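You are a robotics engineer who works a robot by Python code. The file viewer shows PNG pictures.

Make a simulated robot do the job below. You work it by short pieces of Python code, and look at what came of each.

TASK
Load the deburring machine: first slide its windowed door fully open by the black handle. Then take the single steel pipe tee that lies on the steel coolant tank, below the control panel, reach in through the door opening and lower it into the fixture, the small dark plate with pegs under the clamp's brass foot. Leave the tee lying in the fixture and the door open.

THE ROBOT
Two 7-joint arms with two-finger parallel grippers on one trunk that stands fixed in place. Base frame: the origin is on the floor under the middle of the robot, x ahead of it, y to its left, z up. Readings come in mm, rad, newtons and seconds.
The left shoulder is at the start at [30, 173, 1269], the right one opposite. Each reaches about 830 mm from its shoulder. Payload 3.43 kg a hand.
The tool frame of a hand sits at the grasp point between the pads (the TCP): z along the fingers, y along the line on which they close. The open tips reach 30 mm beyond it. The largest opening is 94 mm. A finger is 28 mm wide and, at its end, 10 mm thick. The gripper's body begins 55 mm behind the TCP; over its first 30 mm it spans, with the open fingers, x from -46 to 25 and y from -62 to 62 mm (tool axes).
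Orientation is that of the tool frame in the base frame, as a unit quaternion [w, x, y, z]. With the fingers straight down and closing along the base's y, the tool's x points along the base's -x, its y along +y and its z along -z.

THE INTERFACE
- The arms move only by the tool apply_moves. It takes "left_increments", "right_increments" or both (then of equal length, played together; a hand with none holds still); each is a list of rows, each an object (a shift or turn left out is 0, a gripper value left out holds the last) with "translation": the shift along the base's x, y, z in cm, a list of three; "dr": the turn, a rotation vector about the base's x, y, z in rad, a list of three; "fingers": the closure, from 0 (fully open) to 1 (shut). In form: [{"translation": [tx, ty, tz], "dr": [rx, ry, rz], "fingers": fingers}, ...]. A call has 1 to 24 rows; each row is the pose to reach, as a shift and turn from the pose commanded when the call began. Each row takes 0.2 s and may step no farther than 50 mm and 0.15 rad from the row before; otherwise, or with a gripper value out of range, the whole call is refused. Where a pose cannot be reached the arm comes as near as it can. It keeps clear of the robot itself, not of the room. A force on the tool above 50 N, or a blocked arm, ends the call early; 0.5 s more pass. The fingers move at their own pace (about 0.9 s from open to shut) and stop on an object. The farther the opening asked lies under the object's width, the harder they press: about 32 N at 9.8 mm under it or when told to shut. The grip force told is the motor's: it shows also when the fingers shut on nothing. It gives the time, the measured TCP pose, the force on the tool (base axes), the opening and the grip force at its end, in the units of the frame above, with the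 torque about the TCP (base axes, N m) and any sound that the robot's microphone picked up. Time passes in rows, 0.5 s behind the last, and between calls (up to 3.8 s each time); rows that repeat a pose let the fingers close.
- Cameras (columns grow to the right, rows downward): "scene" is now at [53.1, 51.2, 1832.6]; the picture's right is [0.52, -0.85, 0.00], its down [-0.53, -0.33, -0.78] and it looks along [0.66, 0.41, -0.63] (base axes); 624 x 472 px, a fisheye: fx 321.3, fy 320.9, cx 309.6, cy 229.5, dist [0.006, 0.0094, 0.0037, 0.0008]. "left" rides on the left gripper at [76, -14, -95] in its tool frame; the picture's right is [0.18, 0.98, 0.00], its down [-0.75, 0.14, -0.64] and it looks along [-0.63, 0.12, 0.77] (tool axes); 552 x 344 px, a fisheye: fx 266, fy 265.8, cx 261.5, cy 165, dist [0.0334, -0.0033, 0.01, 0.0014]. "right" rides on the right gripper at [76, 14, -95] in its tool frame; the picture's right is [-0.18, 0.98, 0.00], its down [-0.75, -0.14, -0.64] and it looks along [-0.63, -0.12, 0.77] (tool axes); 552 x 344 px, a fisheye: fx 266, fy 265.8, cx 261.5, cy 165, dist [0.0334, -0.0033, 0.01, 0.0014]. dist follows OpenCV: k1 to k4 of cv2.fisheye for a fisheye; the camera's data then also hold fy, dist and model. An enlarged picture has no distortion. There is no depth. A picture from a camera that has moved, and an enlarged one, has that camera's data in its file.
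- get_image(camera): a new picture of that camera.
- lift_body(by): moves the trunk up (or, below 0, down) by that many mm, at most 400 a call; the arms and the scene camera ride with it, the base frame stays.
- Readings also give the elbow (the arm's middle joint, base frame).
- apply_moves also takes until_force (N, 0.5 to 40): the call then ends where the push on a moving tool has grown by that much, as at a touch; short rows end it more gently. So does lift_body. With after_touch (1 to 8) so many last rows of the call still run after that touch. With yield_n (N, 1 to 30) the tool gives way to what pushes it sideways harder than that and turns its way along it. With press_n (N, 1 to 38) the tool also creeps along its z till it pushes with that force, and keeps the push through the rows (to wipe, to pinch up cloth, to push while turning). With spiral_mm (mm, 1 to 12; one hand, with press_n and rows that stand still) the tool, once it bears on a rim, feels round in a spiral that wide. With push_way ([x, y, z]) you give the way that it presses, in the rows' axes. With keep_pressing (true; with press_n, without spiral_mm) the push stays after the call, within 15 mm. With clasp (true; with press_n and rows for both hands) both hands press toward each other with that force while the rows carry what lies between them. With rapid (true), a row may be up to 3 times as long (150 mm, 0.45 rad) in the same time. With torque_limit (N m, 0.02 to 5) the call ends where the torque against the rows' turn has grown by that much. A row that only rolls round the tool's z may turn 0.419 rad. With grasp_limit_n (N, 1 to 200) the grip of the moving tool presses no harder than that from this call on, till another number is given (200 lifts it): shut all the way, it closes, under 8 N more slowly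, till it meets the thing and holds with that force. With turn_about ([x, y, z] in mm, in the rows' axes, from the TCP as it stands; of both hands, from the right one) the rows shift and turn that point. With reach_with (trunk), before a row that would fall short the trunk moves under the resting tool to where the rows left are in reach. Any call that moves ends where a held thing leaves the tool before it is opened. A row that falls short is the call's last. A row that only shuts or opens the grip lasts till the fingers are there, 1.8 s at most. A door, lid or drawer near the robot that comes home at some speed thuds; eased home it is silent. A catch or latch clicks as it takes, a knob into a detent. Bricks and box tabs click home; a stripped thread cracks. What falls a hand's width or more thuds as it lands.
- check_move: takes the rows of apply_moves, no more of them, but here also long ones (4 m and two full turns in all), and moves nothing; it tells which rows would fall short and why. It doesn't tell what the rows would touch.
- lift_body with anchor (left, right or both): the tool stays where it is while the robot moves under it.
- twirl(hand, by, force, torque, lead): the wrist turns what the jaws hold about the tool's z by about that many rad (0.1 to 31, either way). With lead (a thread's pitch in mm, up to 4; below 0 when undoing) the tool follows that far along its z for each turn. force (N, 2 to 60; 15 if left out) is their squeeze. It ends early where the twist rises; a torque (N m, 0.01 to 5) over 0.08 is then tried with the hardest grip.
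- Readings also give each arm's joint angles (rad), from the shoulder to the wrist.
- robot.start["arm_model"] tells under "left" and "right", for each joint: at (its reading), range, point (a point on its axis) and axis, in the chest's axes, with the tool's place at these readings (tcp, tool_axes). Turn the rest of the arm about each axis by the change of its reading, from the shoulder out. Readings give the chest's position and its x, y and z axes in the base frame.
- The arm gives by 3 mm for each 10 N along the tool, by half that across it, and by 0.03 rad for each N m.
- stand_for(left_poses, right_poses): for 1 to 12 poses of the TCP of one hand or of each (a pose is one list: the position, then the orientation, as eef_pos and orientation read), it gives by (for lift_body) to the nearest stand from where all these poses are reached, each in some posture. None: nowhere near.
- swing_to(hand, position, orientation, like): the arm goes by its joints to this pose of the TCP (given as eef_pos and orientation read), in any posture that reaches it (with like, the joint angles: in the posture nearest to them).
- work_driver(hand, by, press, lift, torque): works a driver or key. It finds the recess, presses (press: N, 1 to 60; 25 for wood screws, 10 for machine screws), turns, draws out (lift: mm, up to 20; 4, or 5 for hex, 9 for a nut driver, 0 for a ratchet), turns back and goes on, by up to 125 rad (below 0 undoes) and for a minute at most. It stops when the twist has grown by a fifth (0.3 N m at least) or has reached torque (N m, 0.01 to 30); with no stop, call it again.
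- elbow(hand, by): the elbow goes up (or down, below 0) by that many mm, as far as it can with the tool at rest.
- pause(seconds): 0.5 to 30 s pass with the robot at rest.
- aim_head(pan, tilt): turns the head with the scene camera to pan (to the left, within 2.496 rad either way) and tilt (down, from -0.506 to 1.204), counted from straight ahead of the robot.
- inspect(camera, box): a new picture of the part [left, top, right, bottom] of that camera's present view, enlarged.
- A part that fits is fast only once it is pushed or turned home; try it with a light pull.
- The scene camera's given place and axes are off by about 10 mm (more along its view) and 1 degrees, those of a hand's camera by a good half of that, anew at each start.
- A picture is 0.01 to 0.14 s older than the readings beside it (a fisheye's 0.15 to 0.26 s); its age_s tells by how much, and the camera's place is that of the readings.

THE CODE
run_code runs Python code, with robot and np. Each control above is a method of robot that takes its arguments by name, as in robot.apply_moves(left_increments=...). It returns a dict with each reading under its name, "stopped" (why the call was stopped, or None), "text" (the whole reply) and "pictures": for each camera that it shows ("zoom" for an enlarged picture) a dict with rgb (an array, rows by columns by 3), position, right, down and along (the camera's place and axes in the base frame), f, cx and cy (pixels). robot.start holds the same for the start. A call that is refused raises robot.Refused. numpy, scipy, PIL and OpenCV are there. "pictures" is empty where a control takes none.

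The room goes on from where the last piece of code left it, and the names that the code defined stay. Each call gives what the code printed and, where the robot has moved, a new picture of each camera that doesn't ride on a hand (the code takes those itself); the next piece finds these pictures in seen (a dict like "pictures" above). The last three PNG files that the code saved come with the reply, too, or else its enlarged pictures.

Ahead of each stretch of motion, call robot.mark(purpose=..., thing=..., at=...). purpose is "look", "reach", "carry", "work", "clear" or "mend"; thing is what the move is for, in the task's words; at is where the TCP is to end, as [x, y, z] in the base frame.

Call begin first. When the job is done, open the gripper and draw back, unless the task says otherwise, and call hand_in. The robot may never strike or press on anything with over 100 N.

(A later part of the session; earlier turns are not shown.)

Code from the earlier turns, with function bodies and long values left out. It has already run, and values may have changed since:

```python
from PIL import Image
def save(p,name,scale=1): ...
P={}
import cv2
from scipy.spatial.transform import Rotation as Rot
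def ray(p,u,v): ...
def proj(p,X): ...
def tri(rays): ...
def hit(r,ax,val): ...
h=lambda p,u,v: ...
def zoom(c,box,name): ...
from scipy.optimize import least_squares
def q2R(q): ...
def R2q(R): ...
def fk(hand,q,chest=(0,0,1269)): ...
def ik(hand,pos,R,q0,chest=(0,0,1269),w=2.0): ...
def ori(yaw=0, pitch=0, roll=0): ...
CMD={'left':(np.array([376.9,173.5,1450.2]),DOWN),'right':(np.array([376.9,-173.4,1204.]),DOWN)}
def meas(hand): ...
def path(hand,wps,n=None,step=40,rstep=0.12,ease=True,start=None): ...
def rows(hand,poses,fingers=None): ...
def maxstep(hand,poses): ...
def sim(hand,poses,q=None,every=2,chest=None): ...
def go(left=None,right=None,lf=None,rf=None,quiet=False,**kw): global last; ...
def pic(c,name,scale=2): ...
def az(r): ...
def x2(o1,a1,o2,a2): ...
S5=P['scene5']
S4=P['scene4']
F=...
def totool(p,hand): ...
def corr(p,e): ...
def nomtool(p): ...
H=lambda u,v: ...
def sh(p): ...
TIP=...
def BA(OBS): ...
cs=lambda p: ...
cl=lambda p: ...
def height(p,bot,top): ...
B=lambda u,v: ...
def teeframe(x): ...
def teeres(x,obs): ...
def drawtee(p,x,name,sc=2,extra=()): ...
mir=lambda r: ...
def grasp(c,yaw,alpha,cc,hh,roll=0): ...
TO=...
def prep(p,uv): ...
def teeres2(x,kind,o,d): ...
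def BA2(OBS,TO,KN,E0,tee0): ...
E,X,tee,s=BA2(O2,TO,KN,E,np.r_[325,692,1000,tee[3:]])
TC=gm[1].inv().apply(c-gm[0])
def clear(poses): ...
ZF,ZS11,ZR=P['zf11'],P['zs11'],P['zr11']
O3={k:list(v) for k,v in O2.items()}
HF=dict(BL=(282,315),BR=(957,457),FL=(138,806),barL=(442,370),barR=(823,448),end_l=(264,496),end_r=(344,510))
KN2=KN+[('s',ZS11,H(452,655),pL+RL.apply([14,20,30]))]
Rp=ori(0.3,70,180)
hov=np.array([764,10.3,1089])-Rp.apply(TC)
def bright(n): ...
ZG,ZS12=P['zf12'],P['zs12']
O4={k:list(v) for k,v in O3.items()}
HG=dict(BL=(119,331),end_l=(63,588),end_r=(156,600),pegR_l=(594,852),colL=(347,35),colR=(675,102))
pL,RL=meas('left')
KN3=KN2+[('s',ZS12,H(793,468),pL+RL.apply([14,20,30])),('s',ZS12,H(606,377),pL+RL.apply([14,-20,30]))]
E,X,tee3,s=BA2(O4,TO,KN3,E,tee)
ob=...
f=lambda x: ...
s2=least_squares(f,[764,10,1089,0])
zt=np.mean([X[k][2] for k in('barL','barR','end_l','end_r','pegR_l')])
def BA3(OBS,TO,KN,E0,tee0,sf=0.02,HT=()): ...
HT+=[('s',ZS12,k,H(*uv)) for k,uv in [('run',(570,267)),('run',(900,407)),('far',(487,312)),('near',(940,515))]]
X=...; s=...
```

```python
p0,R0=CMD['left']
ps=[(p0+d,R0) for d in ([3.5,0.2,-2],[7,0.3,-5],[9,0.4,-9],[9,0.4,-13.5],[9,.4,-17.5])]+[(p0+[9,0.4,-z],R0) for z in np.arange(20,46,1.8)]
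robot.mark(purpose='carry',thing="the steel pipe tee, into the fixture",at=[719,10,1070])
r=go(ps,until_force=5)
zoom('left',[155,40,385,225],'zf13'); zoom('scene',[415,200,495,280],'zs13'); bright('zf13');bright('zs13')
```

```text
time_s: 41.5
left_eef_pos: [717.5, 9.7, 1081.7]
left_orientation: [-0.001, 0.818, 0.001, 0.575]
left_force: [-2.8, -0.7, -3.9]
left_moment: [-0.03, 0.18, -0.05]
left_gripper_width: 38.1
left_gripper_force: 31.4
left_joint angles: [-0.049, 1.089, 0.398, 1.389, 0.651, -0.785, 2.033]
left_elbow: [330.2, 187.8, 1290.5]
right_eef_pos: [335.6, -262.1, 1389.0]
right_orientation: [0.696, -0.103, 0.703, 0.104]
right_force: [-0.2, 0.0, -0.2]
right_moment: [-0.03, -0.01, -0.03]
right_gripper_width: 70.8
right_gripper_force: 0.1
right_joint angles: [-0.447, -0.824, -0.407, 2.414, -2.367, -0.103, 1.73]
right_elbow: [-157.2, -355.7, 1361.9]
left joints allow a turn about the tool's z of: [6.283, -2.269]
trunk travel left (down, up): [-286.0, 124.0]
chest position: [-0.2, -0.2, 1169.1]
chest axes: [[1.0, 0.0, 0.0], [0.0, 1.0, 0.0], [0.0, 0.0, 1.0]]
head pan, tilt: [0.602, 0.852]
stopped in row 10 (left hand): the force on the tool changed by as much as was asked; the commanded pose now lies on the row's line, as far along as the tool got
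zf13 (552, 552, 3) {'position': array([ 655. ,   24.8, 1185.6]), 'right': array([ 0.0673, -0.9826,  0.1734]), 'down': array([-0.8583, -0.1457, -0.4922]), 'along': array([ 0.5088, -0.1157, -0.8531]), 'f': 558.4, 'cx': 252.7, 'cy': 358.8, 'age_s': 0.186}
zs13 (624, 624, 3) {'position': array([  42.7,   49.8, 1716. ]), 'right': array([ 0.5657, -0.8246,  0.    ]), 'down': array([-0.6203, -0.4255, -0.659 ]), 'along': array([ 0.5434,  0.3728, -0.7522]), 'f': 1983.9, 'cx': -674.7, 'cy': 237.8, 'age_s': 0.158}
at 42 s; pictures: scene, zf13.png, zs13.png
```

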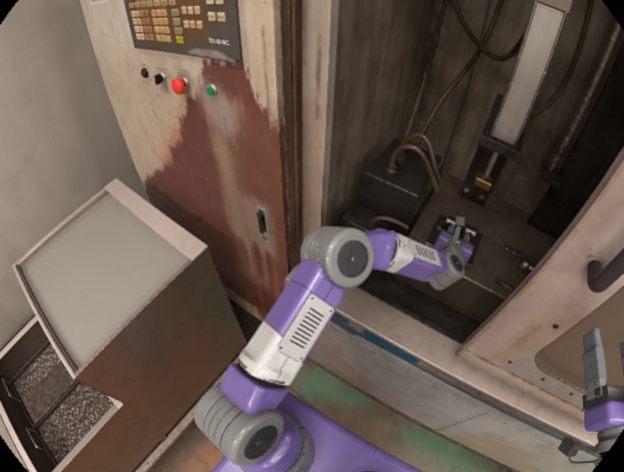

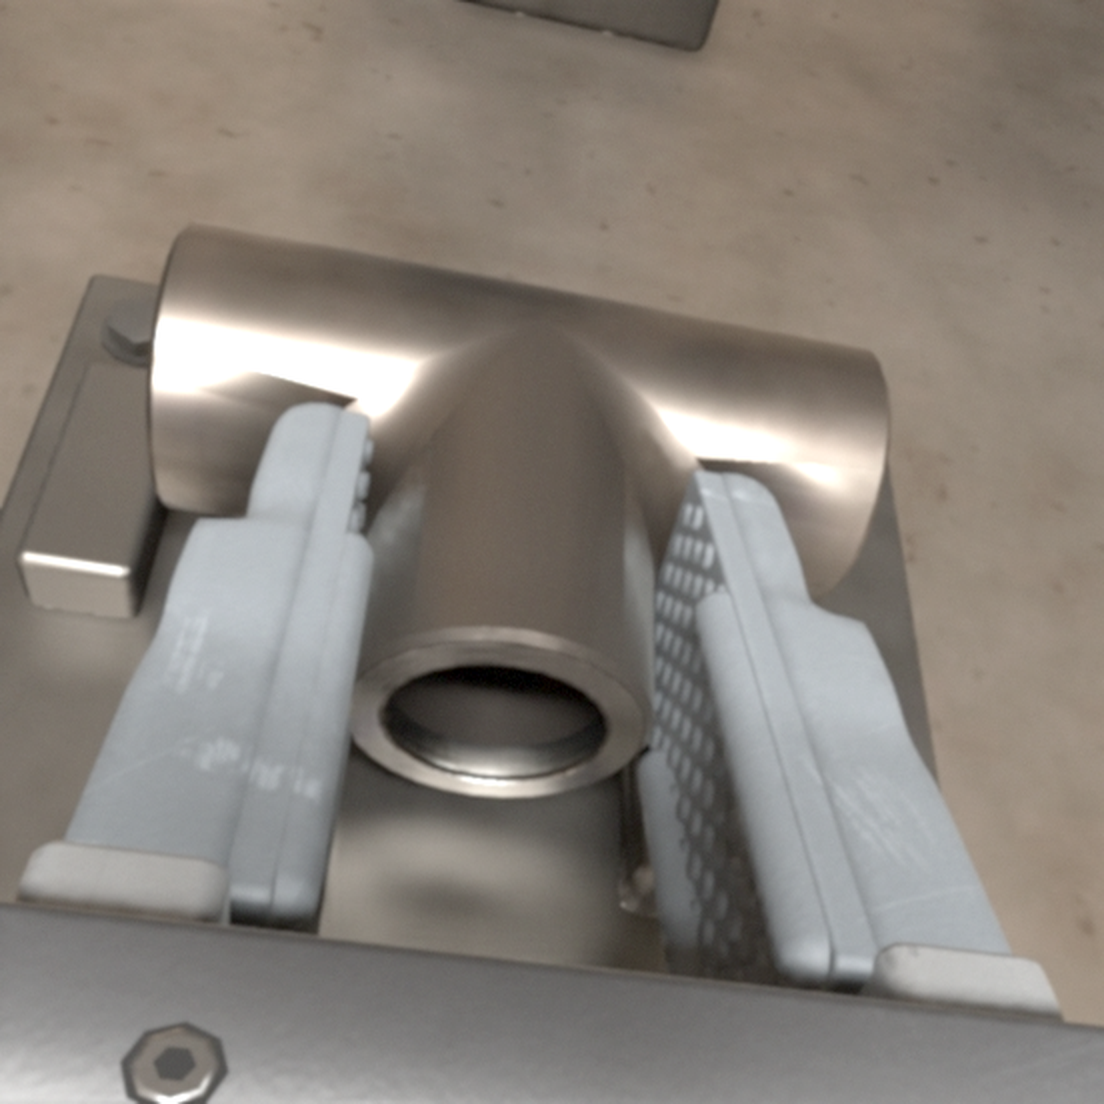

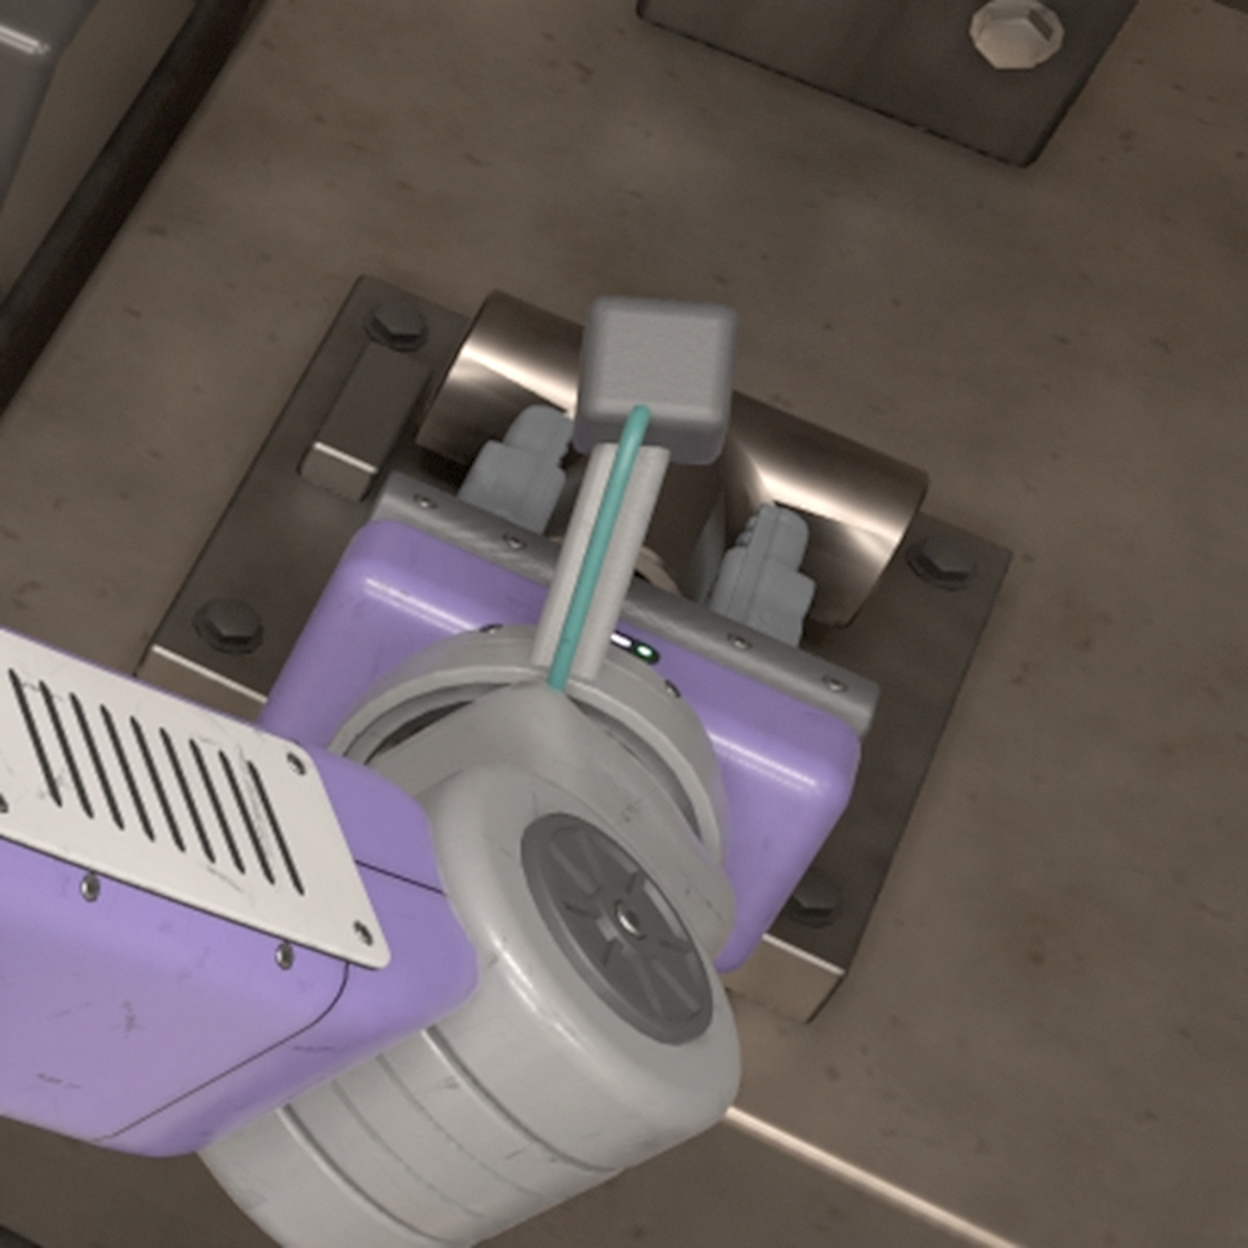

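```python
ZH=P['zf13']; E3=s.x[:18].reshape(3,6); fs3=s.x[26:29]
def c3(p,i):
    q=corr(p,E3[i]); q['f']=p['f']*(1+fs3[i]); return q
pL,RL=meas('left')
for nm,cam in (('old',cl(ZH)),('new',c3(ZH,1))):
    ob=[(k,)+h(cam,*uv) for k,uv in [('run',(300,243)),('run',(800,336)),('run',(210,513)),('bend',(349,712)),('bend',(650,725)),('bend',(490,625)),('bend',(505,798)),('far',(153,330)),('near',(891,415))]]
    s2=least_squares(lambda x:np.concatenate([teeres2(np.r_[x[:4],19.0,48,50],*o) for o in ob]),[770,10,1067,0]); print(nm,'tee',s2.x,'exp',pL+RL.apply(TC))
    for zt in (1046,1050,1054,1058):
        e1=hit(h(cam,22,556),2,zt); e2=hit(h(cam,133,572),2,zt); e3=hit(h(cam,88,364),2,zt); bl=hit(h(cam,92,275),2,zt-15); re=hit(h(cam,915,620),2,zt-15); pr_=hit(h(cam,619,905),2,zt-15)
        print(zt,'end',e1,e2,e3,'mid x',(e1[0]+e3[0])/2,'BL',bl,'right edge',re,'width',round(bl[1]-re[1],1),'pegR',pr_)
cam=c3(P['zs13'],0)
for zt in (1046,1050,1054,1058): print(zt,hit(h(cam,360,275),2,zt-15),hit(h(cam,1013,553),2,zt-15),hit(h(cam,314,445),2,zt))
r=robot.get_image(camera='left'); print(r['text'])
```

```text
old tee [ 772.3141   10.7763 1066.4902    0.0077] exp [ 771.108     9.9124 1066.9454]
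1046 end [ 751.2   77.4 1046. ] [ 751.4   62.  1046. ] [ 790.1   77.8 1046. ] mid x 770.6500000000001 BL [ 827.7   88.3 1031. ] right edge [ 778.1  -69.4 1031. ] width 157.7 pegR [ 716.1  -14.5 1031. ]
1050 end [ 748.3   75.9 1050. ] [ 748.5   60.9 1050. ] [ 786.2   76.3 1050. ] mid x 767.25 BL [ 823.1   86.6 1035. ] right edge [ 774.8  -66.9 1035. ] width 153.5 pegR [ 714.5  -13.4 1035. ]
1054 end [ 745.5   74.3 1054. ] [ 745.7   59.9 1054. ] [ 782.2   74.7 1054. ] mid x 763.85 BL [ 818.5   85.  1039. ] right edge [ 771.6  -64.3 1039. ] width 149.3 pegR [ 712.8  -12.3 1039. ]
1058 end [ 742.7   72.8 1058. ] [ 742.9   58.8 1058. ] [ 778.2   73.2 1058. ] mid x 760.45 BL [ 814.    83.3 1043. ] right edge [ 768.3  -61.8 1043. ] width 145.1 pegR [ 711.2  -11.3 1043. ]
new tee [ 771.2892   11.0747 1067.6326    0.009 ] exp [ 771.108     9.9124 1066.9454]
1046 end [ 750.9   77.9 1046. ] [ 751.1   62.5 1046. ] [ 790.1   78.3 1046. ] mid x 770.5 BL [ 827.6   88.7 1031. ] right edge [ 778.1  -69.5 1031. ] width 158.2 pegR [ 715.7  -14.5 1031. ]
1050 end [ 748.1   76.4 1050. ] [ 748.3   61.4 1050. ] [ 786.1   76.8 1050. ] mid x 767.1 BL [ 823.1   87.1 1035. ] right edge [ 774.8  -67.  1035. ] width 154.1 pegR [ 714.   -13.5 1035. ]
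1054 end [ 745.2   75.  1054. ] [ 745.4   60.4 1054. ] [ 782.2   75.3 1054. ] mid x 763.7 BL [ 818.5   85.4 1039. ] right edge [ 771.5  -64.5 1039. ] width 149.9 pegR [ 712.4  -12.4 1039. ]
1058 end [ 742.4   73.5 1058. ] [ 742.6   59.3 1058. ] [ 778.2   73.8 1058. ] mid x 760.3 BL [ 814.    83.8 1043. ] right edge [ 768.3  -62.  1043. ] width 145.8 pegR [ 710.8  -11.4 1043. ]
1046 [ 828.3   84.5 1031. ] [ 828.3  -66.6 1031. ] [ 752.7   74.1 1046. ]
1050 [ 823.8   84.2 1035. ] [ 823.8  -65.9 1035. ] [ 748.5   74.  1050. ]
1054 [ 819.2   84.  1039. ] [ 819.2  -65.3 1039. ] [ 744.3   73.8 1054. ]
1058 [ 814.7   83.8 1043. ] [ 814.7  -64.6 1043. ] [ 740.1   73.7 1058. ]
taken
at 42 s; pictures: none, as the robot has not moved
```

```python
CMD['left']=(np.array([719.4,10.4,1081.5]),Rp); p0,R0=CMD['left']
ps=[(p0+d,R0) for d in ([-3.5,-0.3,-0.3],[-7,-0.6,-1],[-8.7,-0.8,-2])]+[(p0+[-8.7,-0.8,-z],R0) for z in np.arange(3.5,18,1.5)]
robot.mark(purpose='carry',thing="the steel pipe tee, into the fixture",at=[710,10,1076])
r=go(ps,until_force=6)
zoom('left',[155,40,385,225],'zf14'); zoom('scene',[415,200,495,280],'zs14'); bright('zf14');bright('zs14')
```

```text
time_s: 43.5
left_eef_pos: [711.9, 9.6, 1078.7]
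left_orientation: [-0.003, 0.818, 0.005, 0.575]
left_force: [-0.4, 1.2, -1.3]
left_moment: [0.05, 0.12, 0.05]
left_gripper_width: 38.1
left_gripper_force: 32.0
left_joint angles: [-0.047, 1.082, 0.4, 1.422, 0.642, -0.815, 2.053]
left_elbow: [327.0, 188.9, 1292.7]
right_eef_pos: [335.7, -261.8, 1389.0]
right_orientation: [0.696, -0.101, 0.703, 0.103]
right_force: [0.1, -0.5, 0.3]
right_moment: [-0.05, -0.01, -0.01]
right_gripper_width: 70.8
right_gripper_force: 0.1
right_joint angles: [-0.447, -0.824, -0.407, 2.414, -2.365, -0.103, 1.73]
right_elbow: [-157.2, -355.7, 1361.9]
left joints allow a turn about the tool's z of: [6.283, -2.269]
trunk travel left (down, up): [-286.0, 124.0]
chest position: [0.0, -0.0, 1169.1]
chest axes: [[1.0, 0.0, -0.0002], [0.0, 1.0, -0.0002], [0.0002, 0.0002, 1.0]]
head pan, tilt: [0.602, 0.852]
stopped in row 7 (left hand): the force on the tool changed by as much as was asked; the commanded pose now lies on the row's line, as far along as the tool got
zf14 (552, 552, 3) {'position': array([ 648. ,   23.7, 1182.8]), 'right': array([ 0.0738, -0.982 ,  0.1737]), 'down': array([-0.8573, -0.1515, -0.4921]), 'along': array([ 0.5095, -0.1126, -0.853 ]), 'f': 558.4, 'cx': 252.7, 'cy': 358.8, 'age_s': 0.201}
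zs14 (624, 624, 3) {'position': array([  42.9,   50.1, 1716. ]), 'right': array([ 0.5657, -0.8246,  0.0001]), 'down': array([-0.6203, -0.4256, -0.6588]), 'along': array([ 0.5433,  0.3726, -0.7523]), 'f': 1983.9, 'cx': -674.7, 'cy': 237.8, 'age_s': 0.172}
at 44 s; pictures: scene, zf14.png, zs14.png
```

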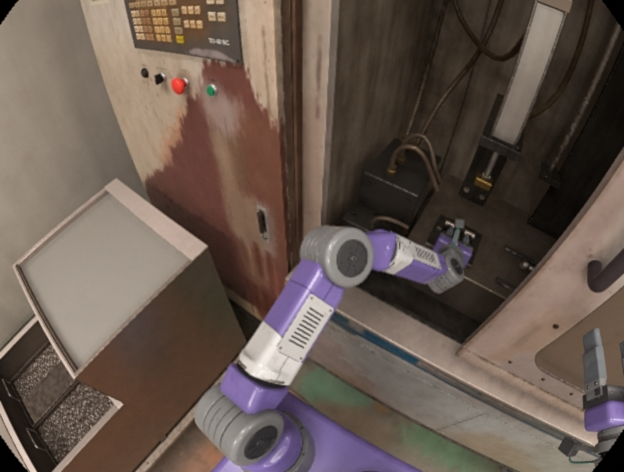

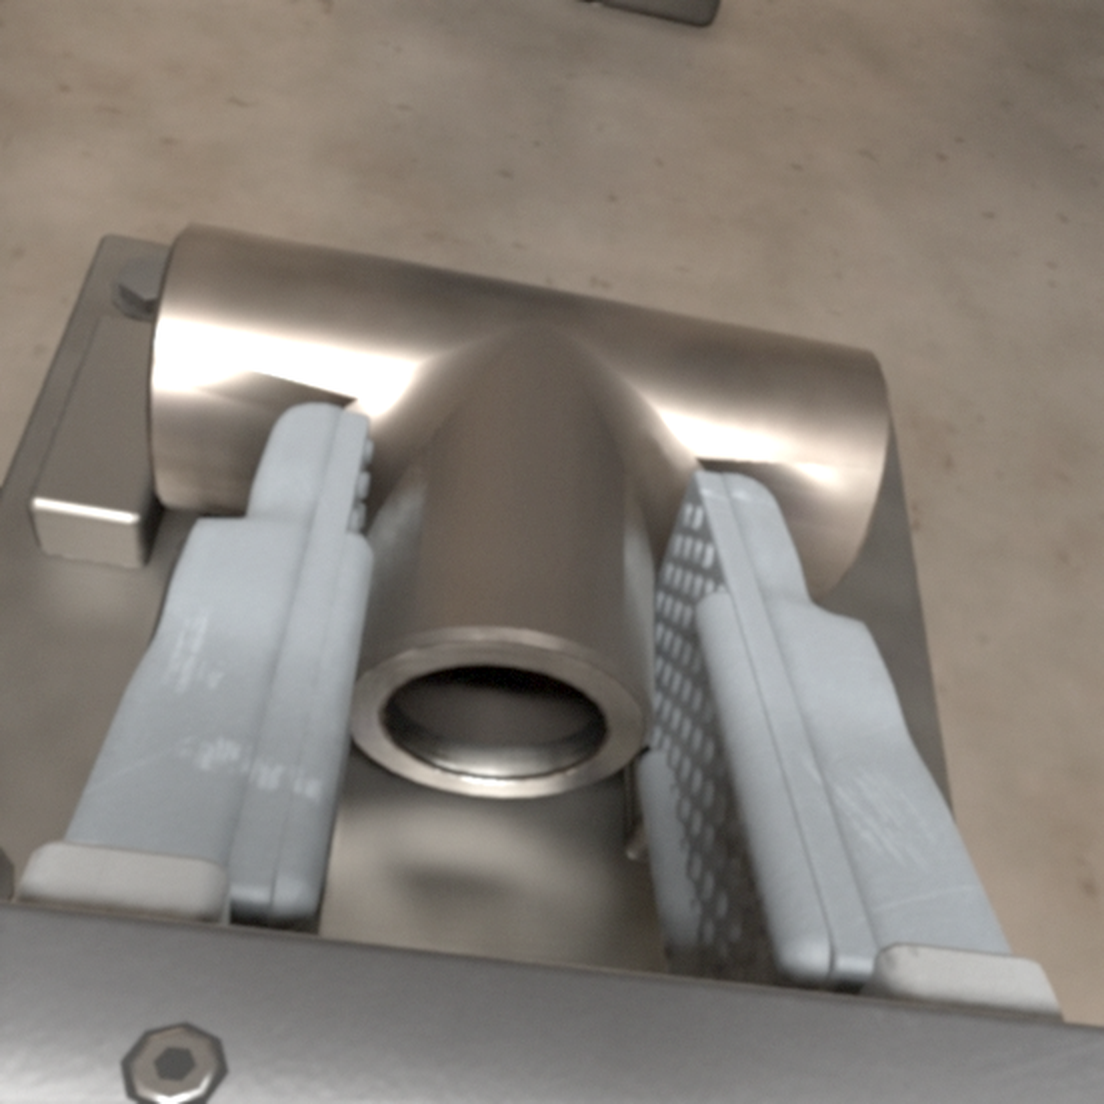

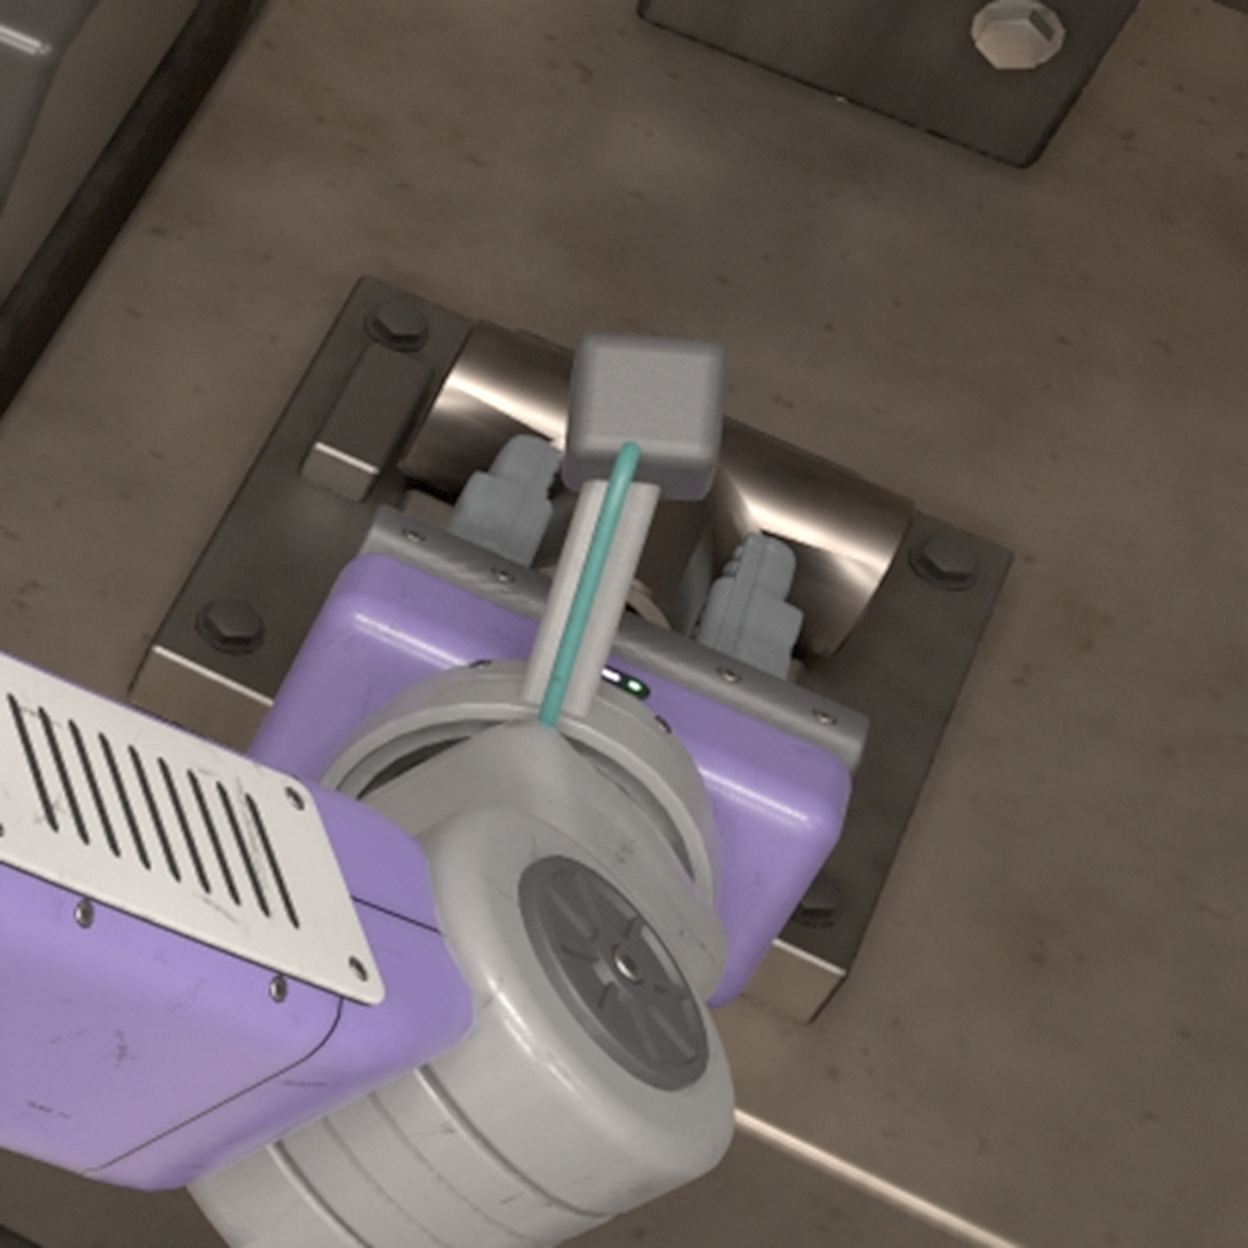

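```python
CMD['left']=(meas('left')[0],Rp); p0,R0=CMD['left']; piv=p0+R0.apply([-14,0,30])
ps=[]
for a in (2.5,5,7,8.5,10):
    Rr=Rot.from_euler('y',a,degrees=True); ps.append((piv+Rr.apply(p0-piv)+[0,0,0.5],Rr*R0))
robot.mark(purpose='carry',thing="the steel pipe tee, into the fixture",at=[float(v) for v in ps[-1][0].round()])
r=go(ps,until_force=8)
zoom('left',[155,40,385,225],'zf15'); bright('zf15')
```

```text
time_s: 44.8
left_eef_pos: [715.4, 9.4, 1083.4]
left_orientation: [-0.002, 0.863, 0.002, 0.505]
left_force: [0.1, 0.8, -1.7]
left_moment: [0.05, 0.0, -0.03]
left_gripper_width: 38.1
left_gripper_force: 32.0
left_joint angles: [-0.084, 1.056, 0.386, 1.319, 1.009, -0.686, 1.747]
left_elbow: [326.3, 180.8, 1305.9]
right_eef_pos: [335.8, -262.0, 1389.0]
right_orientation: [0.696, -0.102, 0.703, 0.104]
right_force: [-0.3, -1.1, 0.2]
right_moment: [-0.05, 0.01, -0.03]
right_gripper_width: 70.8
right_gripper_force: 0.0
right_joint angles: [-0.447, -0.824, -0.407, 2.414, -2.365, -0.103, 1.73]
right_elbow: [-157.2, -355.7, 1361.9]
left joints allow a turn about the tool's z of: [6.283, -2.443]
trunk travel left (down, up): [-286.0, 124.0]
chest position: [0.0, -0.2, 1169.1]
chest axes: [[1.0, 0.0, -0.0002], [0.0, 1.0, 0.0], [0.0002, 0.0, 1.0]]
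head pan, tilt: [0.6, 0.852]
zf15 (552, 552, 3) {'position': array([ 670.5,   22.7, 1196.9]), 'right': array([ 0.0958, -0.9826,  0.1596]), 'down': array([-0.9275, -0.1462, -0.3439]), 'along': array([ 0.3612, -0.1151, -0.9253]), 'f': 558.4, 'cx': 252.7, 'cy': 358.8, 'age_s': 0.199}
at 45 s; pictures: scene, zf15.png
```

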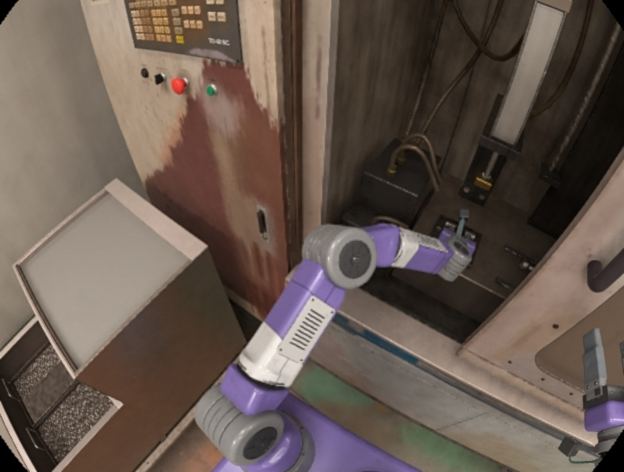

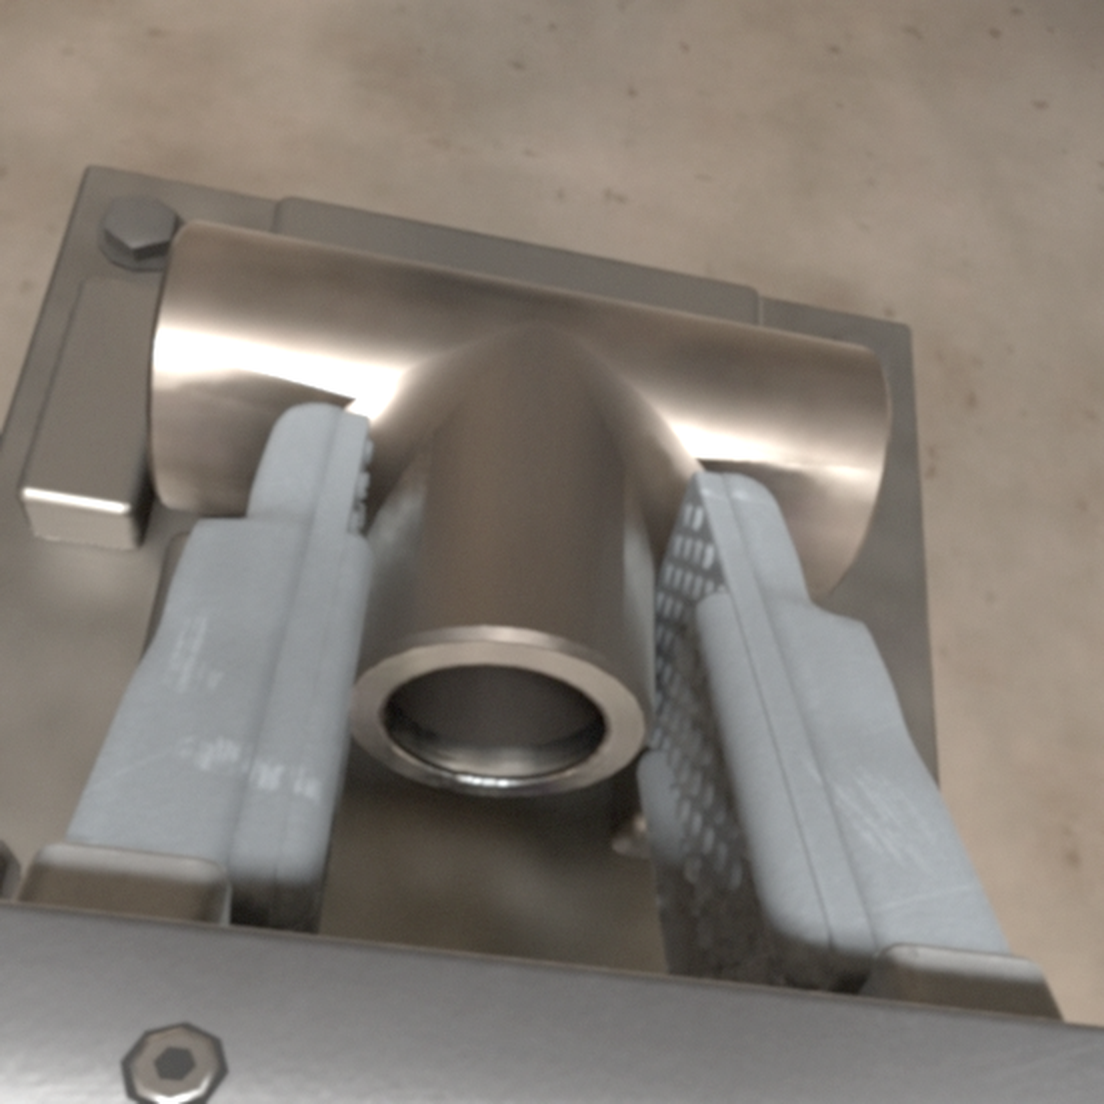

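```python
robot.mark(purpose='clear',thing="the steel pipe tee",at=[630,10,1150])
r=go([CMD['left']],lf=0.44,quiet=True); print(r['left_gripper_width'],r['left_force'],r['stopped'],[l for l in r['text'].split('\n') if 'sound' in l or 'hear' in l])
if r['left_gripper_width']>48:
    p0,R0=CMD['left']
    ps=path('left',[(p0+[-20,0,22],R0),((630,10,1150),R0)],n=6)
    r=go(ps,lf=[0.44,0.44,0.35,0.2,0.1,0])
    zoom('left',[155,20,385,205],'zf16'); zoom('scene',[415,200,495,280],'zs16'); bright('zf16');bright('zs16')
```

```text
52.9 [0.6, -1.5, 1.8] None []
time_s: 48.5
left_eef_pos: [629.9, 10.8, 1147.9]
left_orientation: [-0.001, 0.865, 0.001, 0.502]
left_force: [0.5, 0.1, 0.8]
left_moment: [0.01, -0.01, -0.03]
left_gripper_width: 93.4
left_gripper_force: 0.1
left_joint angles: [-0.086, 0.757, 0.445, 1.716, 1.061, -0.803, 1.843]
left_elbow: [273.3, 211.5, 1382.0]
right_eef_pos: [335.6, -262.1, 1389.0]
right_orientation: [0.696, -0.102, 0.703, 0.104]
right_force: [-0.1, -0.3, -0.4]
right_moment: [-0.04, -0.03, -0.01]
right_gripper_width: 70.8
right_gripper_force: 0.0
right_joint angles: [-0.447, -0.824, -0.407, 2.414, -2.365, -0.103, 1.73]
right_elbow: [-157.2, -355.7, 1361.9]
left joints allow a turn about the tool's z of: [6.283, -2.443]
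trunk travel left (down, up): [-286.0, 124.0]
chest position: [-0.1, -0.2, 1169.1]
chest axes: [[1.0, 0.0, -0.0001], [0.0, 1.0, 0.0], [0.0001, 0.0, 1.0]]
head pan, tilt: [0.602, 0.852]
zf16 (552, 552, 3) {'position': array([ 585.8,   25. , 1261.5]), 'right': array([ 0.0957, -0.9825,  0.1597]), 'down': array([-0.9302, -0.1454, -0.3372]), 'along': array([ 0.3545, -0.1163, -0.9278]), 'f': 543.2, 'cx': 252.7, 'cy': 407.5, 'age_s': 0.199}
zs16 (624, 624, 3) {'position': array([  42.7,   49.8, 1716. ]), 'right': array([ 0.5657, -0.8246,  0.    ]), 'down': array([-0.6203, -0.4255, -0.6589]), 'along': array([ 0.5434,  0.3728, -0.7522]), 'f': 1983.9, 'cx': -674.7, 'cy': 237.8, 'age_s': 0.17}
at 48 s; pictures: scene, zf16.png, zs16.png
```

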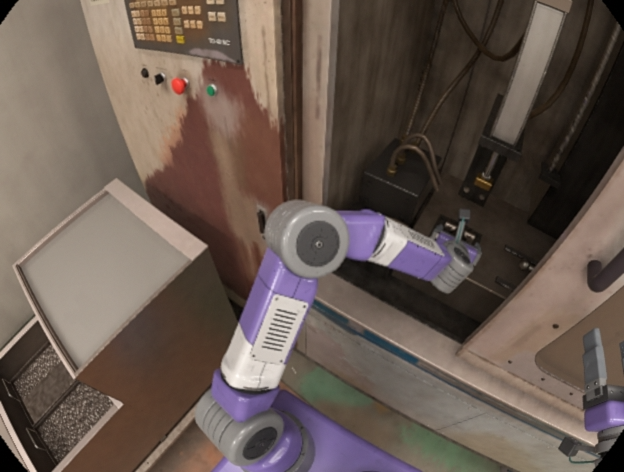

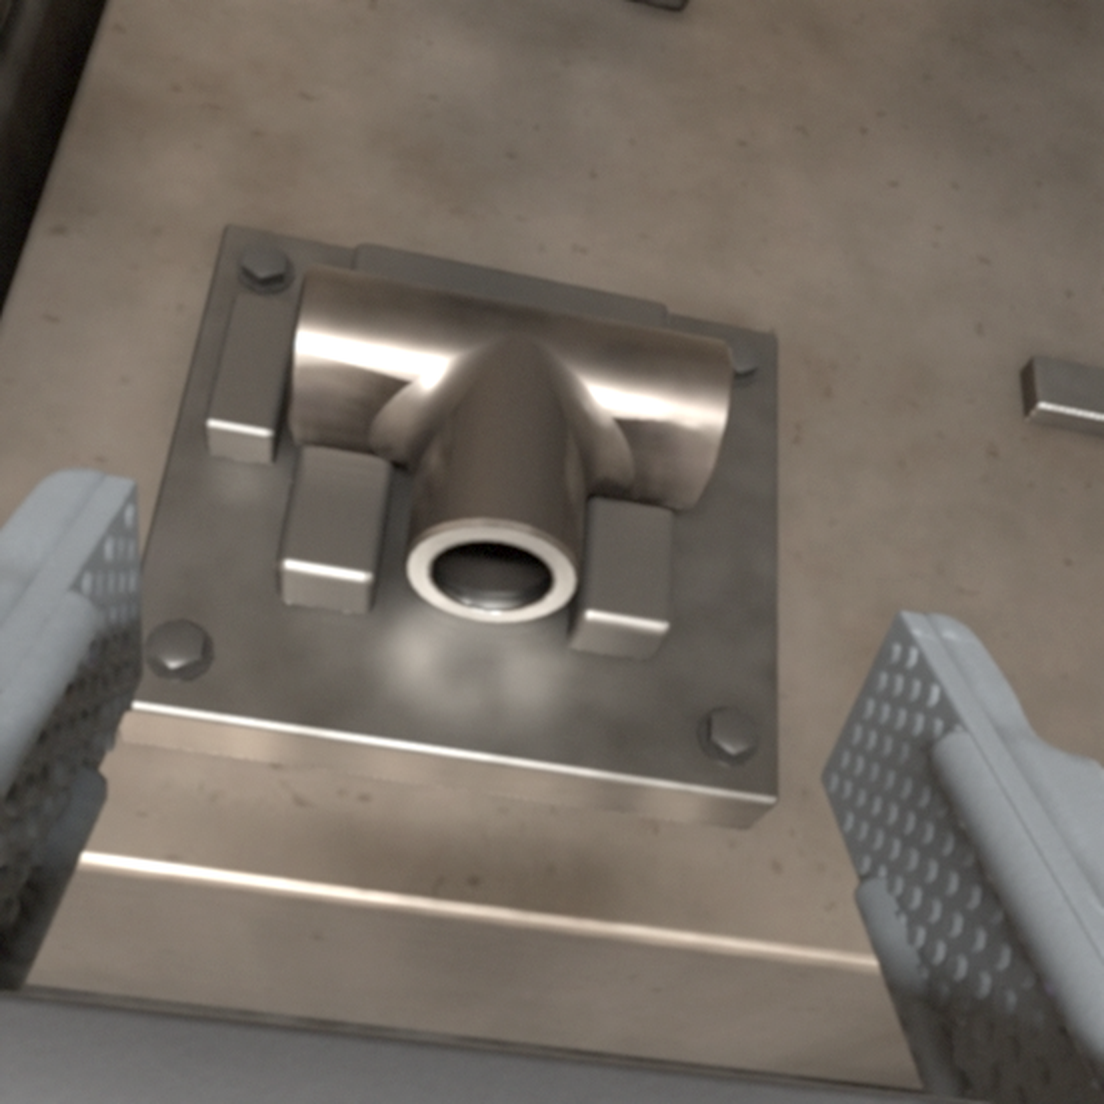

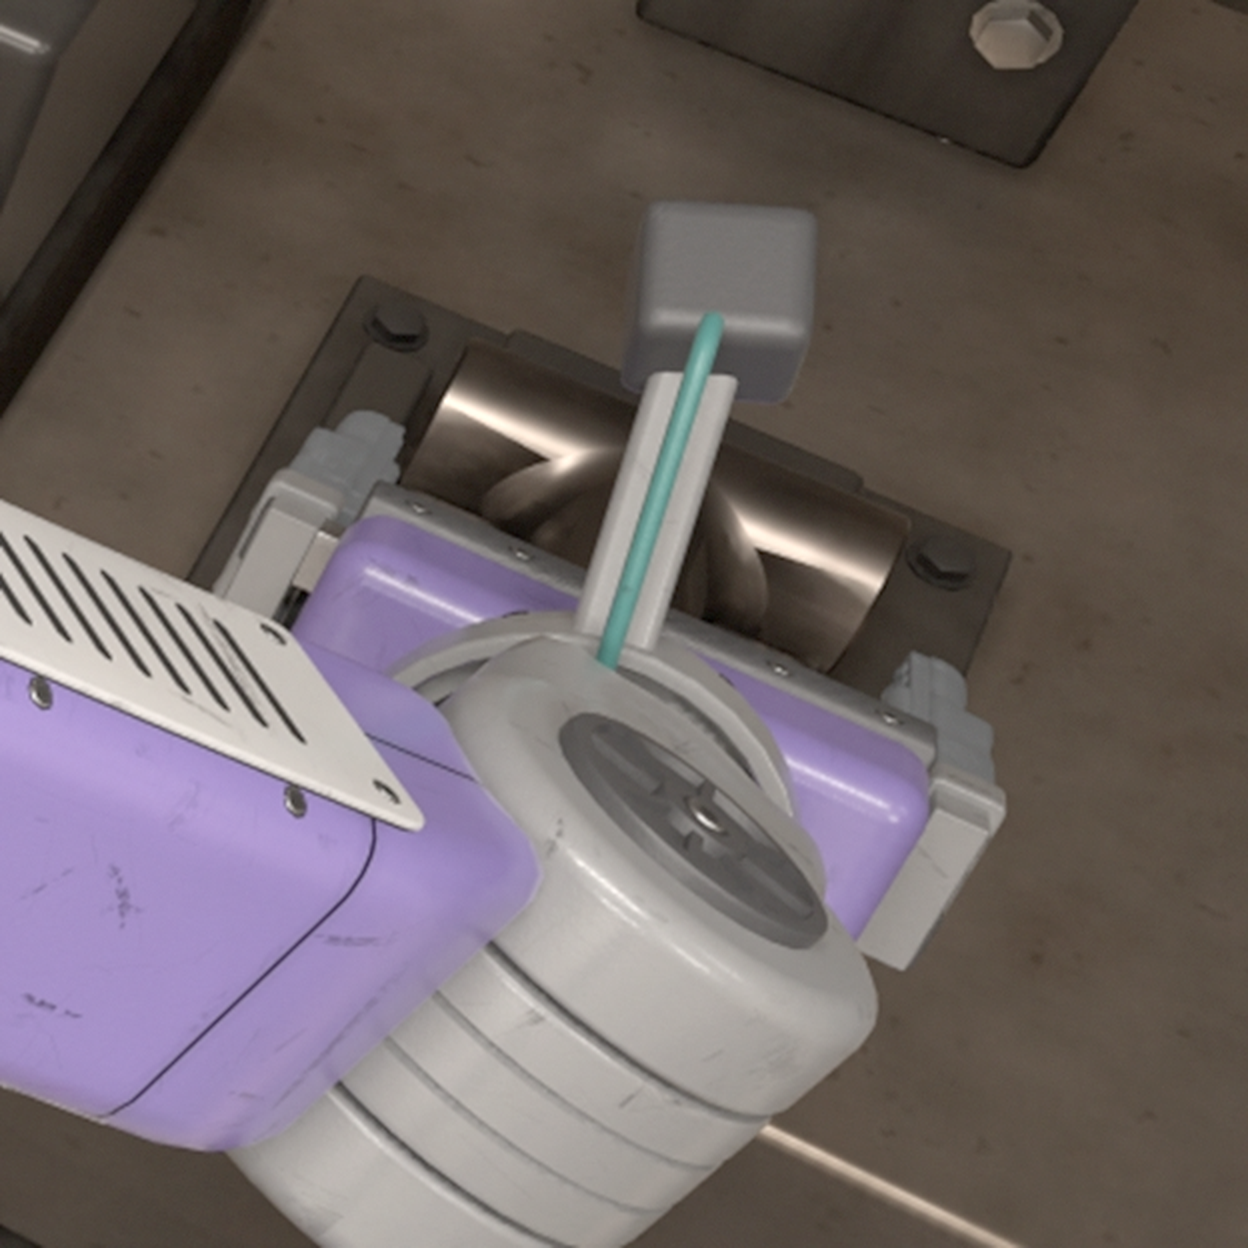

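```python
ps=path('left',[((380,110,1150),ori(-10,30,180))],n=9)
t=robot.check_move(left_increments=rows('left',ps))['text']; print(t)
if t.startswith('every row'):
    robot.mark(purpose='clear',thing="the door opening",at=[380,110,1150])
    r=go(ps,lf=0)
    zoom('scene',[415,200,495,280],'zs17'); bright('zs17'); pic('scene','scene17')
    a=P['scene7']['rgb'][250:380,455:615].mean(2).astype(np.float32); b=P['scene17']['rgb'][250:380,455:615].mean(2).astype(np.float32)
    print('door shift px',cv2.phaseCorrelate(a,b))
    print('door screw now',hit(h(c3(P['scene17'],0),1111,652),0,468),'at stop',hit(h(c3(S4,0),1049,785),0,468),hit(h(c3(S5,0),623,558),0,468))
```

```text
every row is in reach
time_s: 50.7
left_eef_pos: [379.8, 109.1, 1149.8]
left_orientation: [0.022, 0.962, -0.083, 0.26]
left_force: [0.3, -0.5, 0.3]
left_moment: [-0.03, -0.01, -0.02]
left_gripper_width: 93.4
left_gripper_force: 0.0
left_joint angles: [0.178, -0.002, 0.555, 2.377, 2.25, -0.513, 0.852]
left_elbow: [61.3, 273.8, 1477.0]
right_eef_pos: [335.5, -262.1, 1389.1]
right_orientation: [0.696, -0.102, 0.703, 0.104]
right_force: [-0.3, -0.6, 0.3]
right_moment: [0.02, 0.02, -0.01]
right_gripper_width: 70.8
right_gripper_force: 0.1
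right_joint angles: [-0.447, -0.824, -0.407, 2.414, -2.365, -0.103, 1.73]
right_elbow: [-157.2, -355.7, 1361.9]
left joints allow a turn about the tool's z of: [3.84, -2.094]
trunk travel left (down, up): [-286.0, 124.0]
chest position: [-0.3, -0.2, 1169.1]
chest axes: [[1.0, 0.0, 0.0], [0.0, 1.0, 0.0], [0.0, 0.0, 1.0]]
head pan, tilt: [0.602, 0.852]
zs17 (624, 624, 3) {'position': array([  42.5,   49.8, 1716. ]), 'right': array([ 0.5657, -0.8246,  0.    ]), 'down': array([-0.6202, -0.4255, -0.659 ]), 'along': array([ 0.5434,  0.3728, -0.7521]), 'f': 1983.9, 'cx': -674.7, 'cy': 237.8, 'age_s': 0.158}
door shift px ((-0.17037093464313102, 0.4297771822879781), 1.0034014723036024)
door screw now [ 468.  -248.5 1228.5] at stop [ 468.  -245.7 1227.7] [ 468.  -249.5 1232.2]
at 51 s; pictures: scene, zs17.png, scene17.png
```

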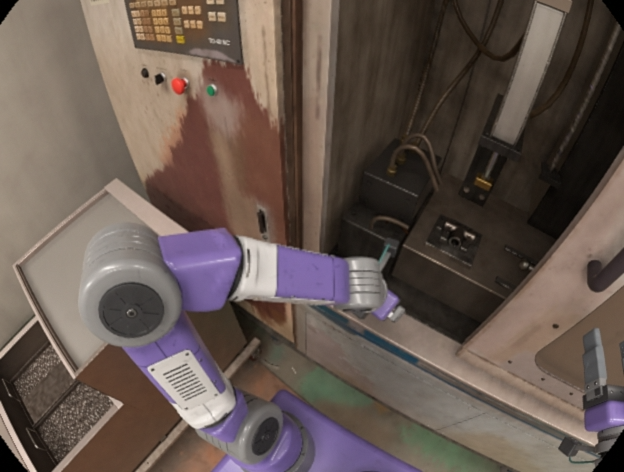

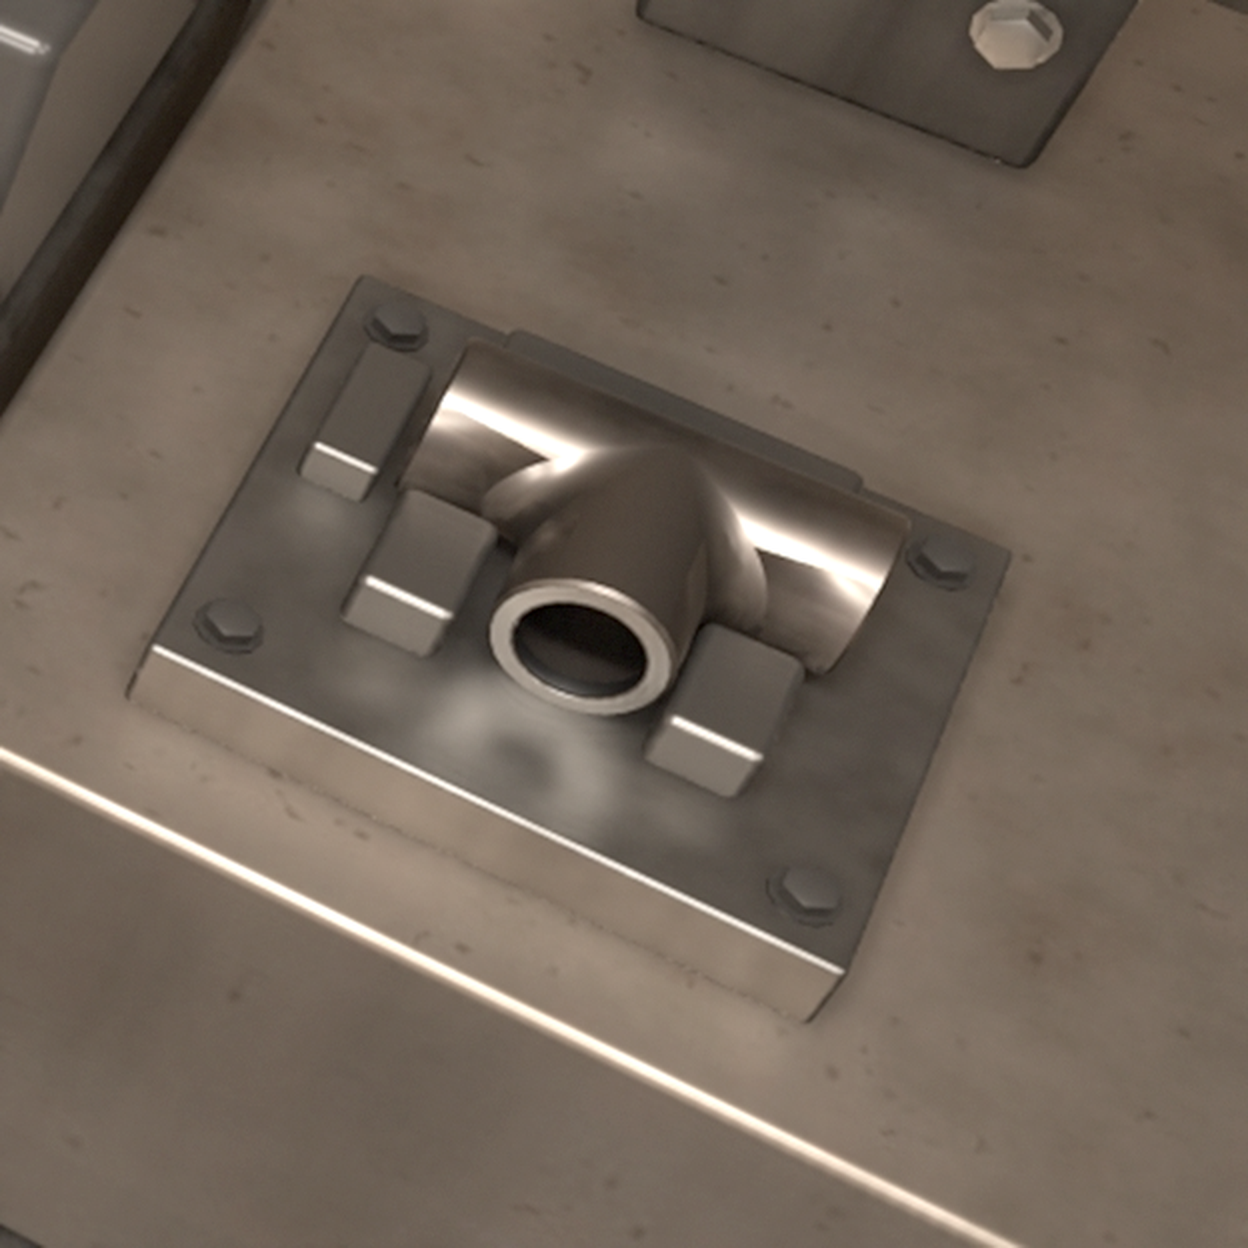

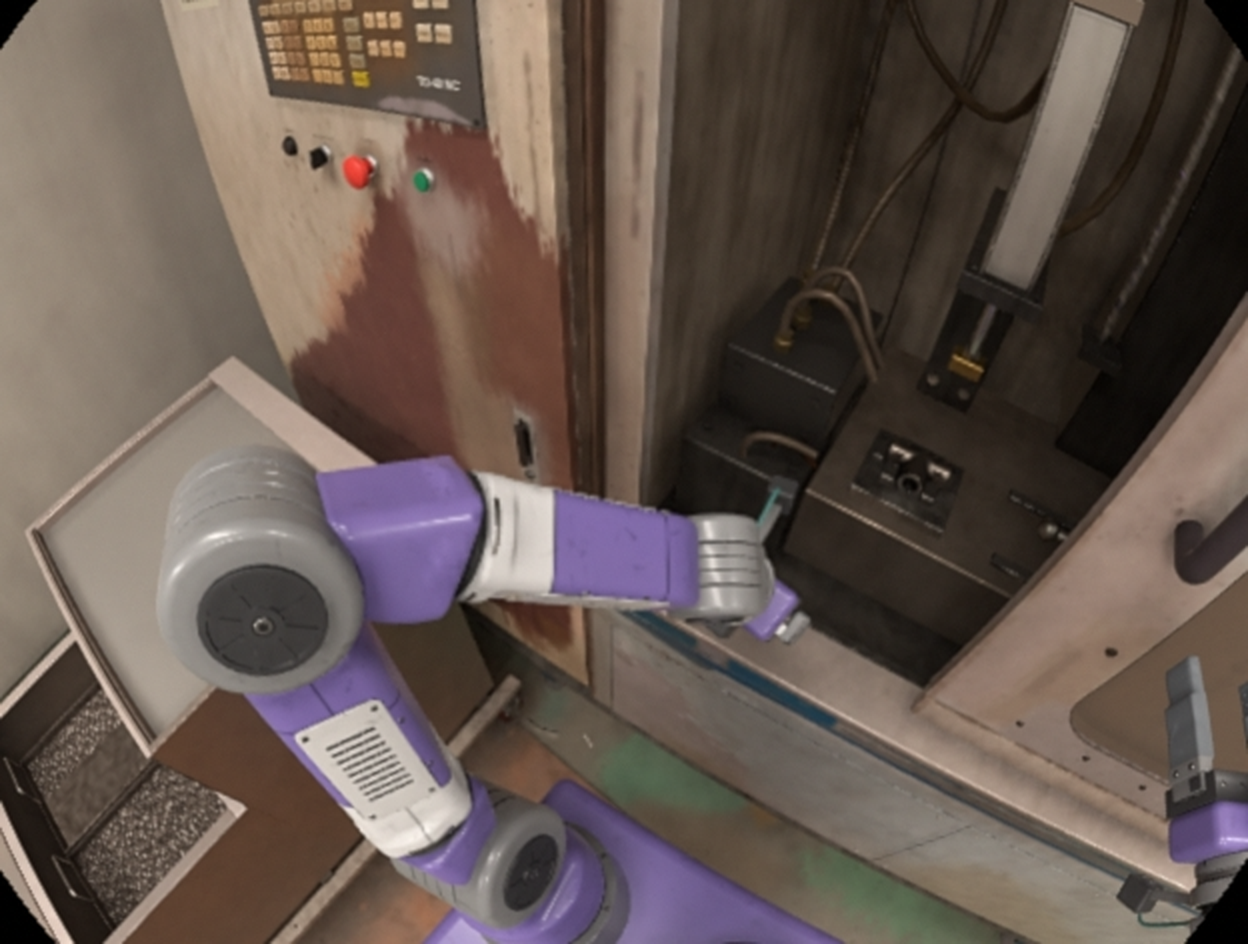

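Request:
hand_in()

```text
Handed in.
```

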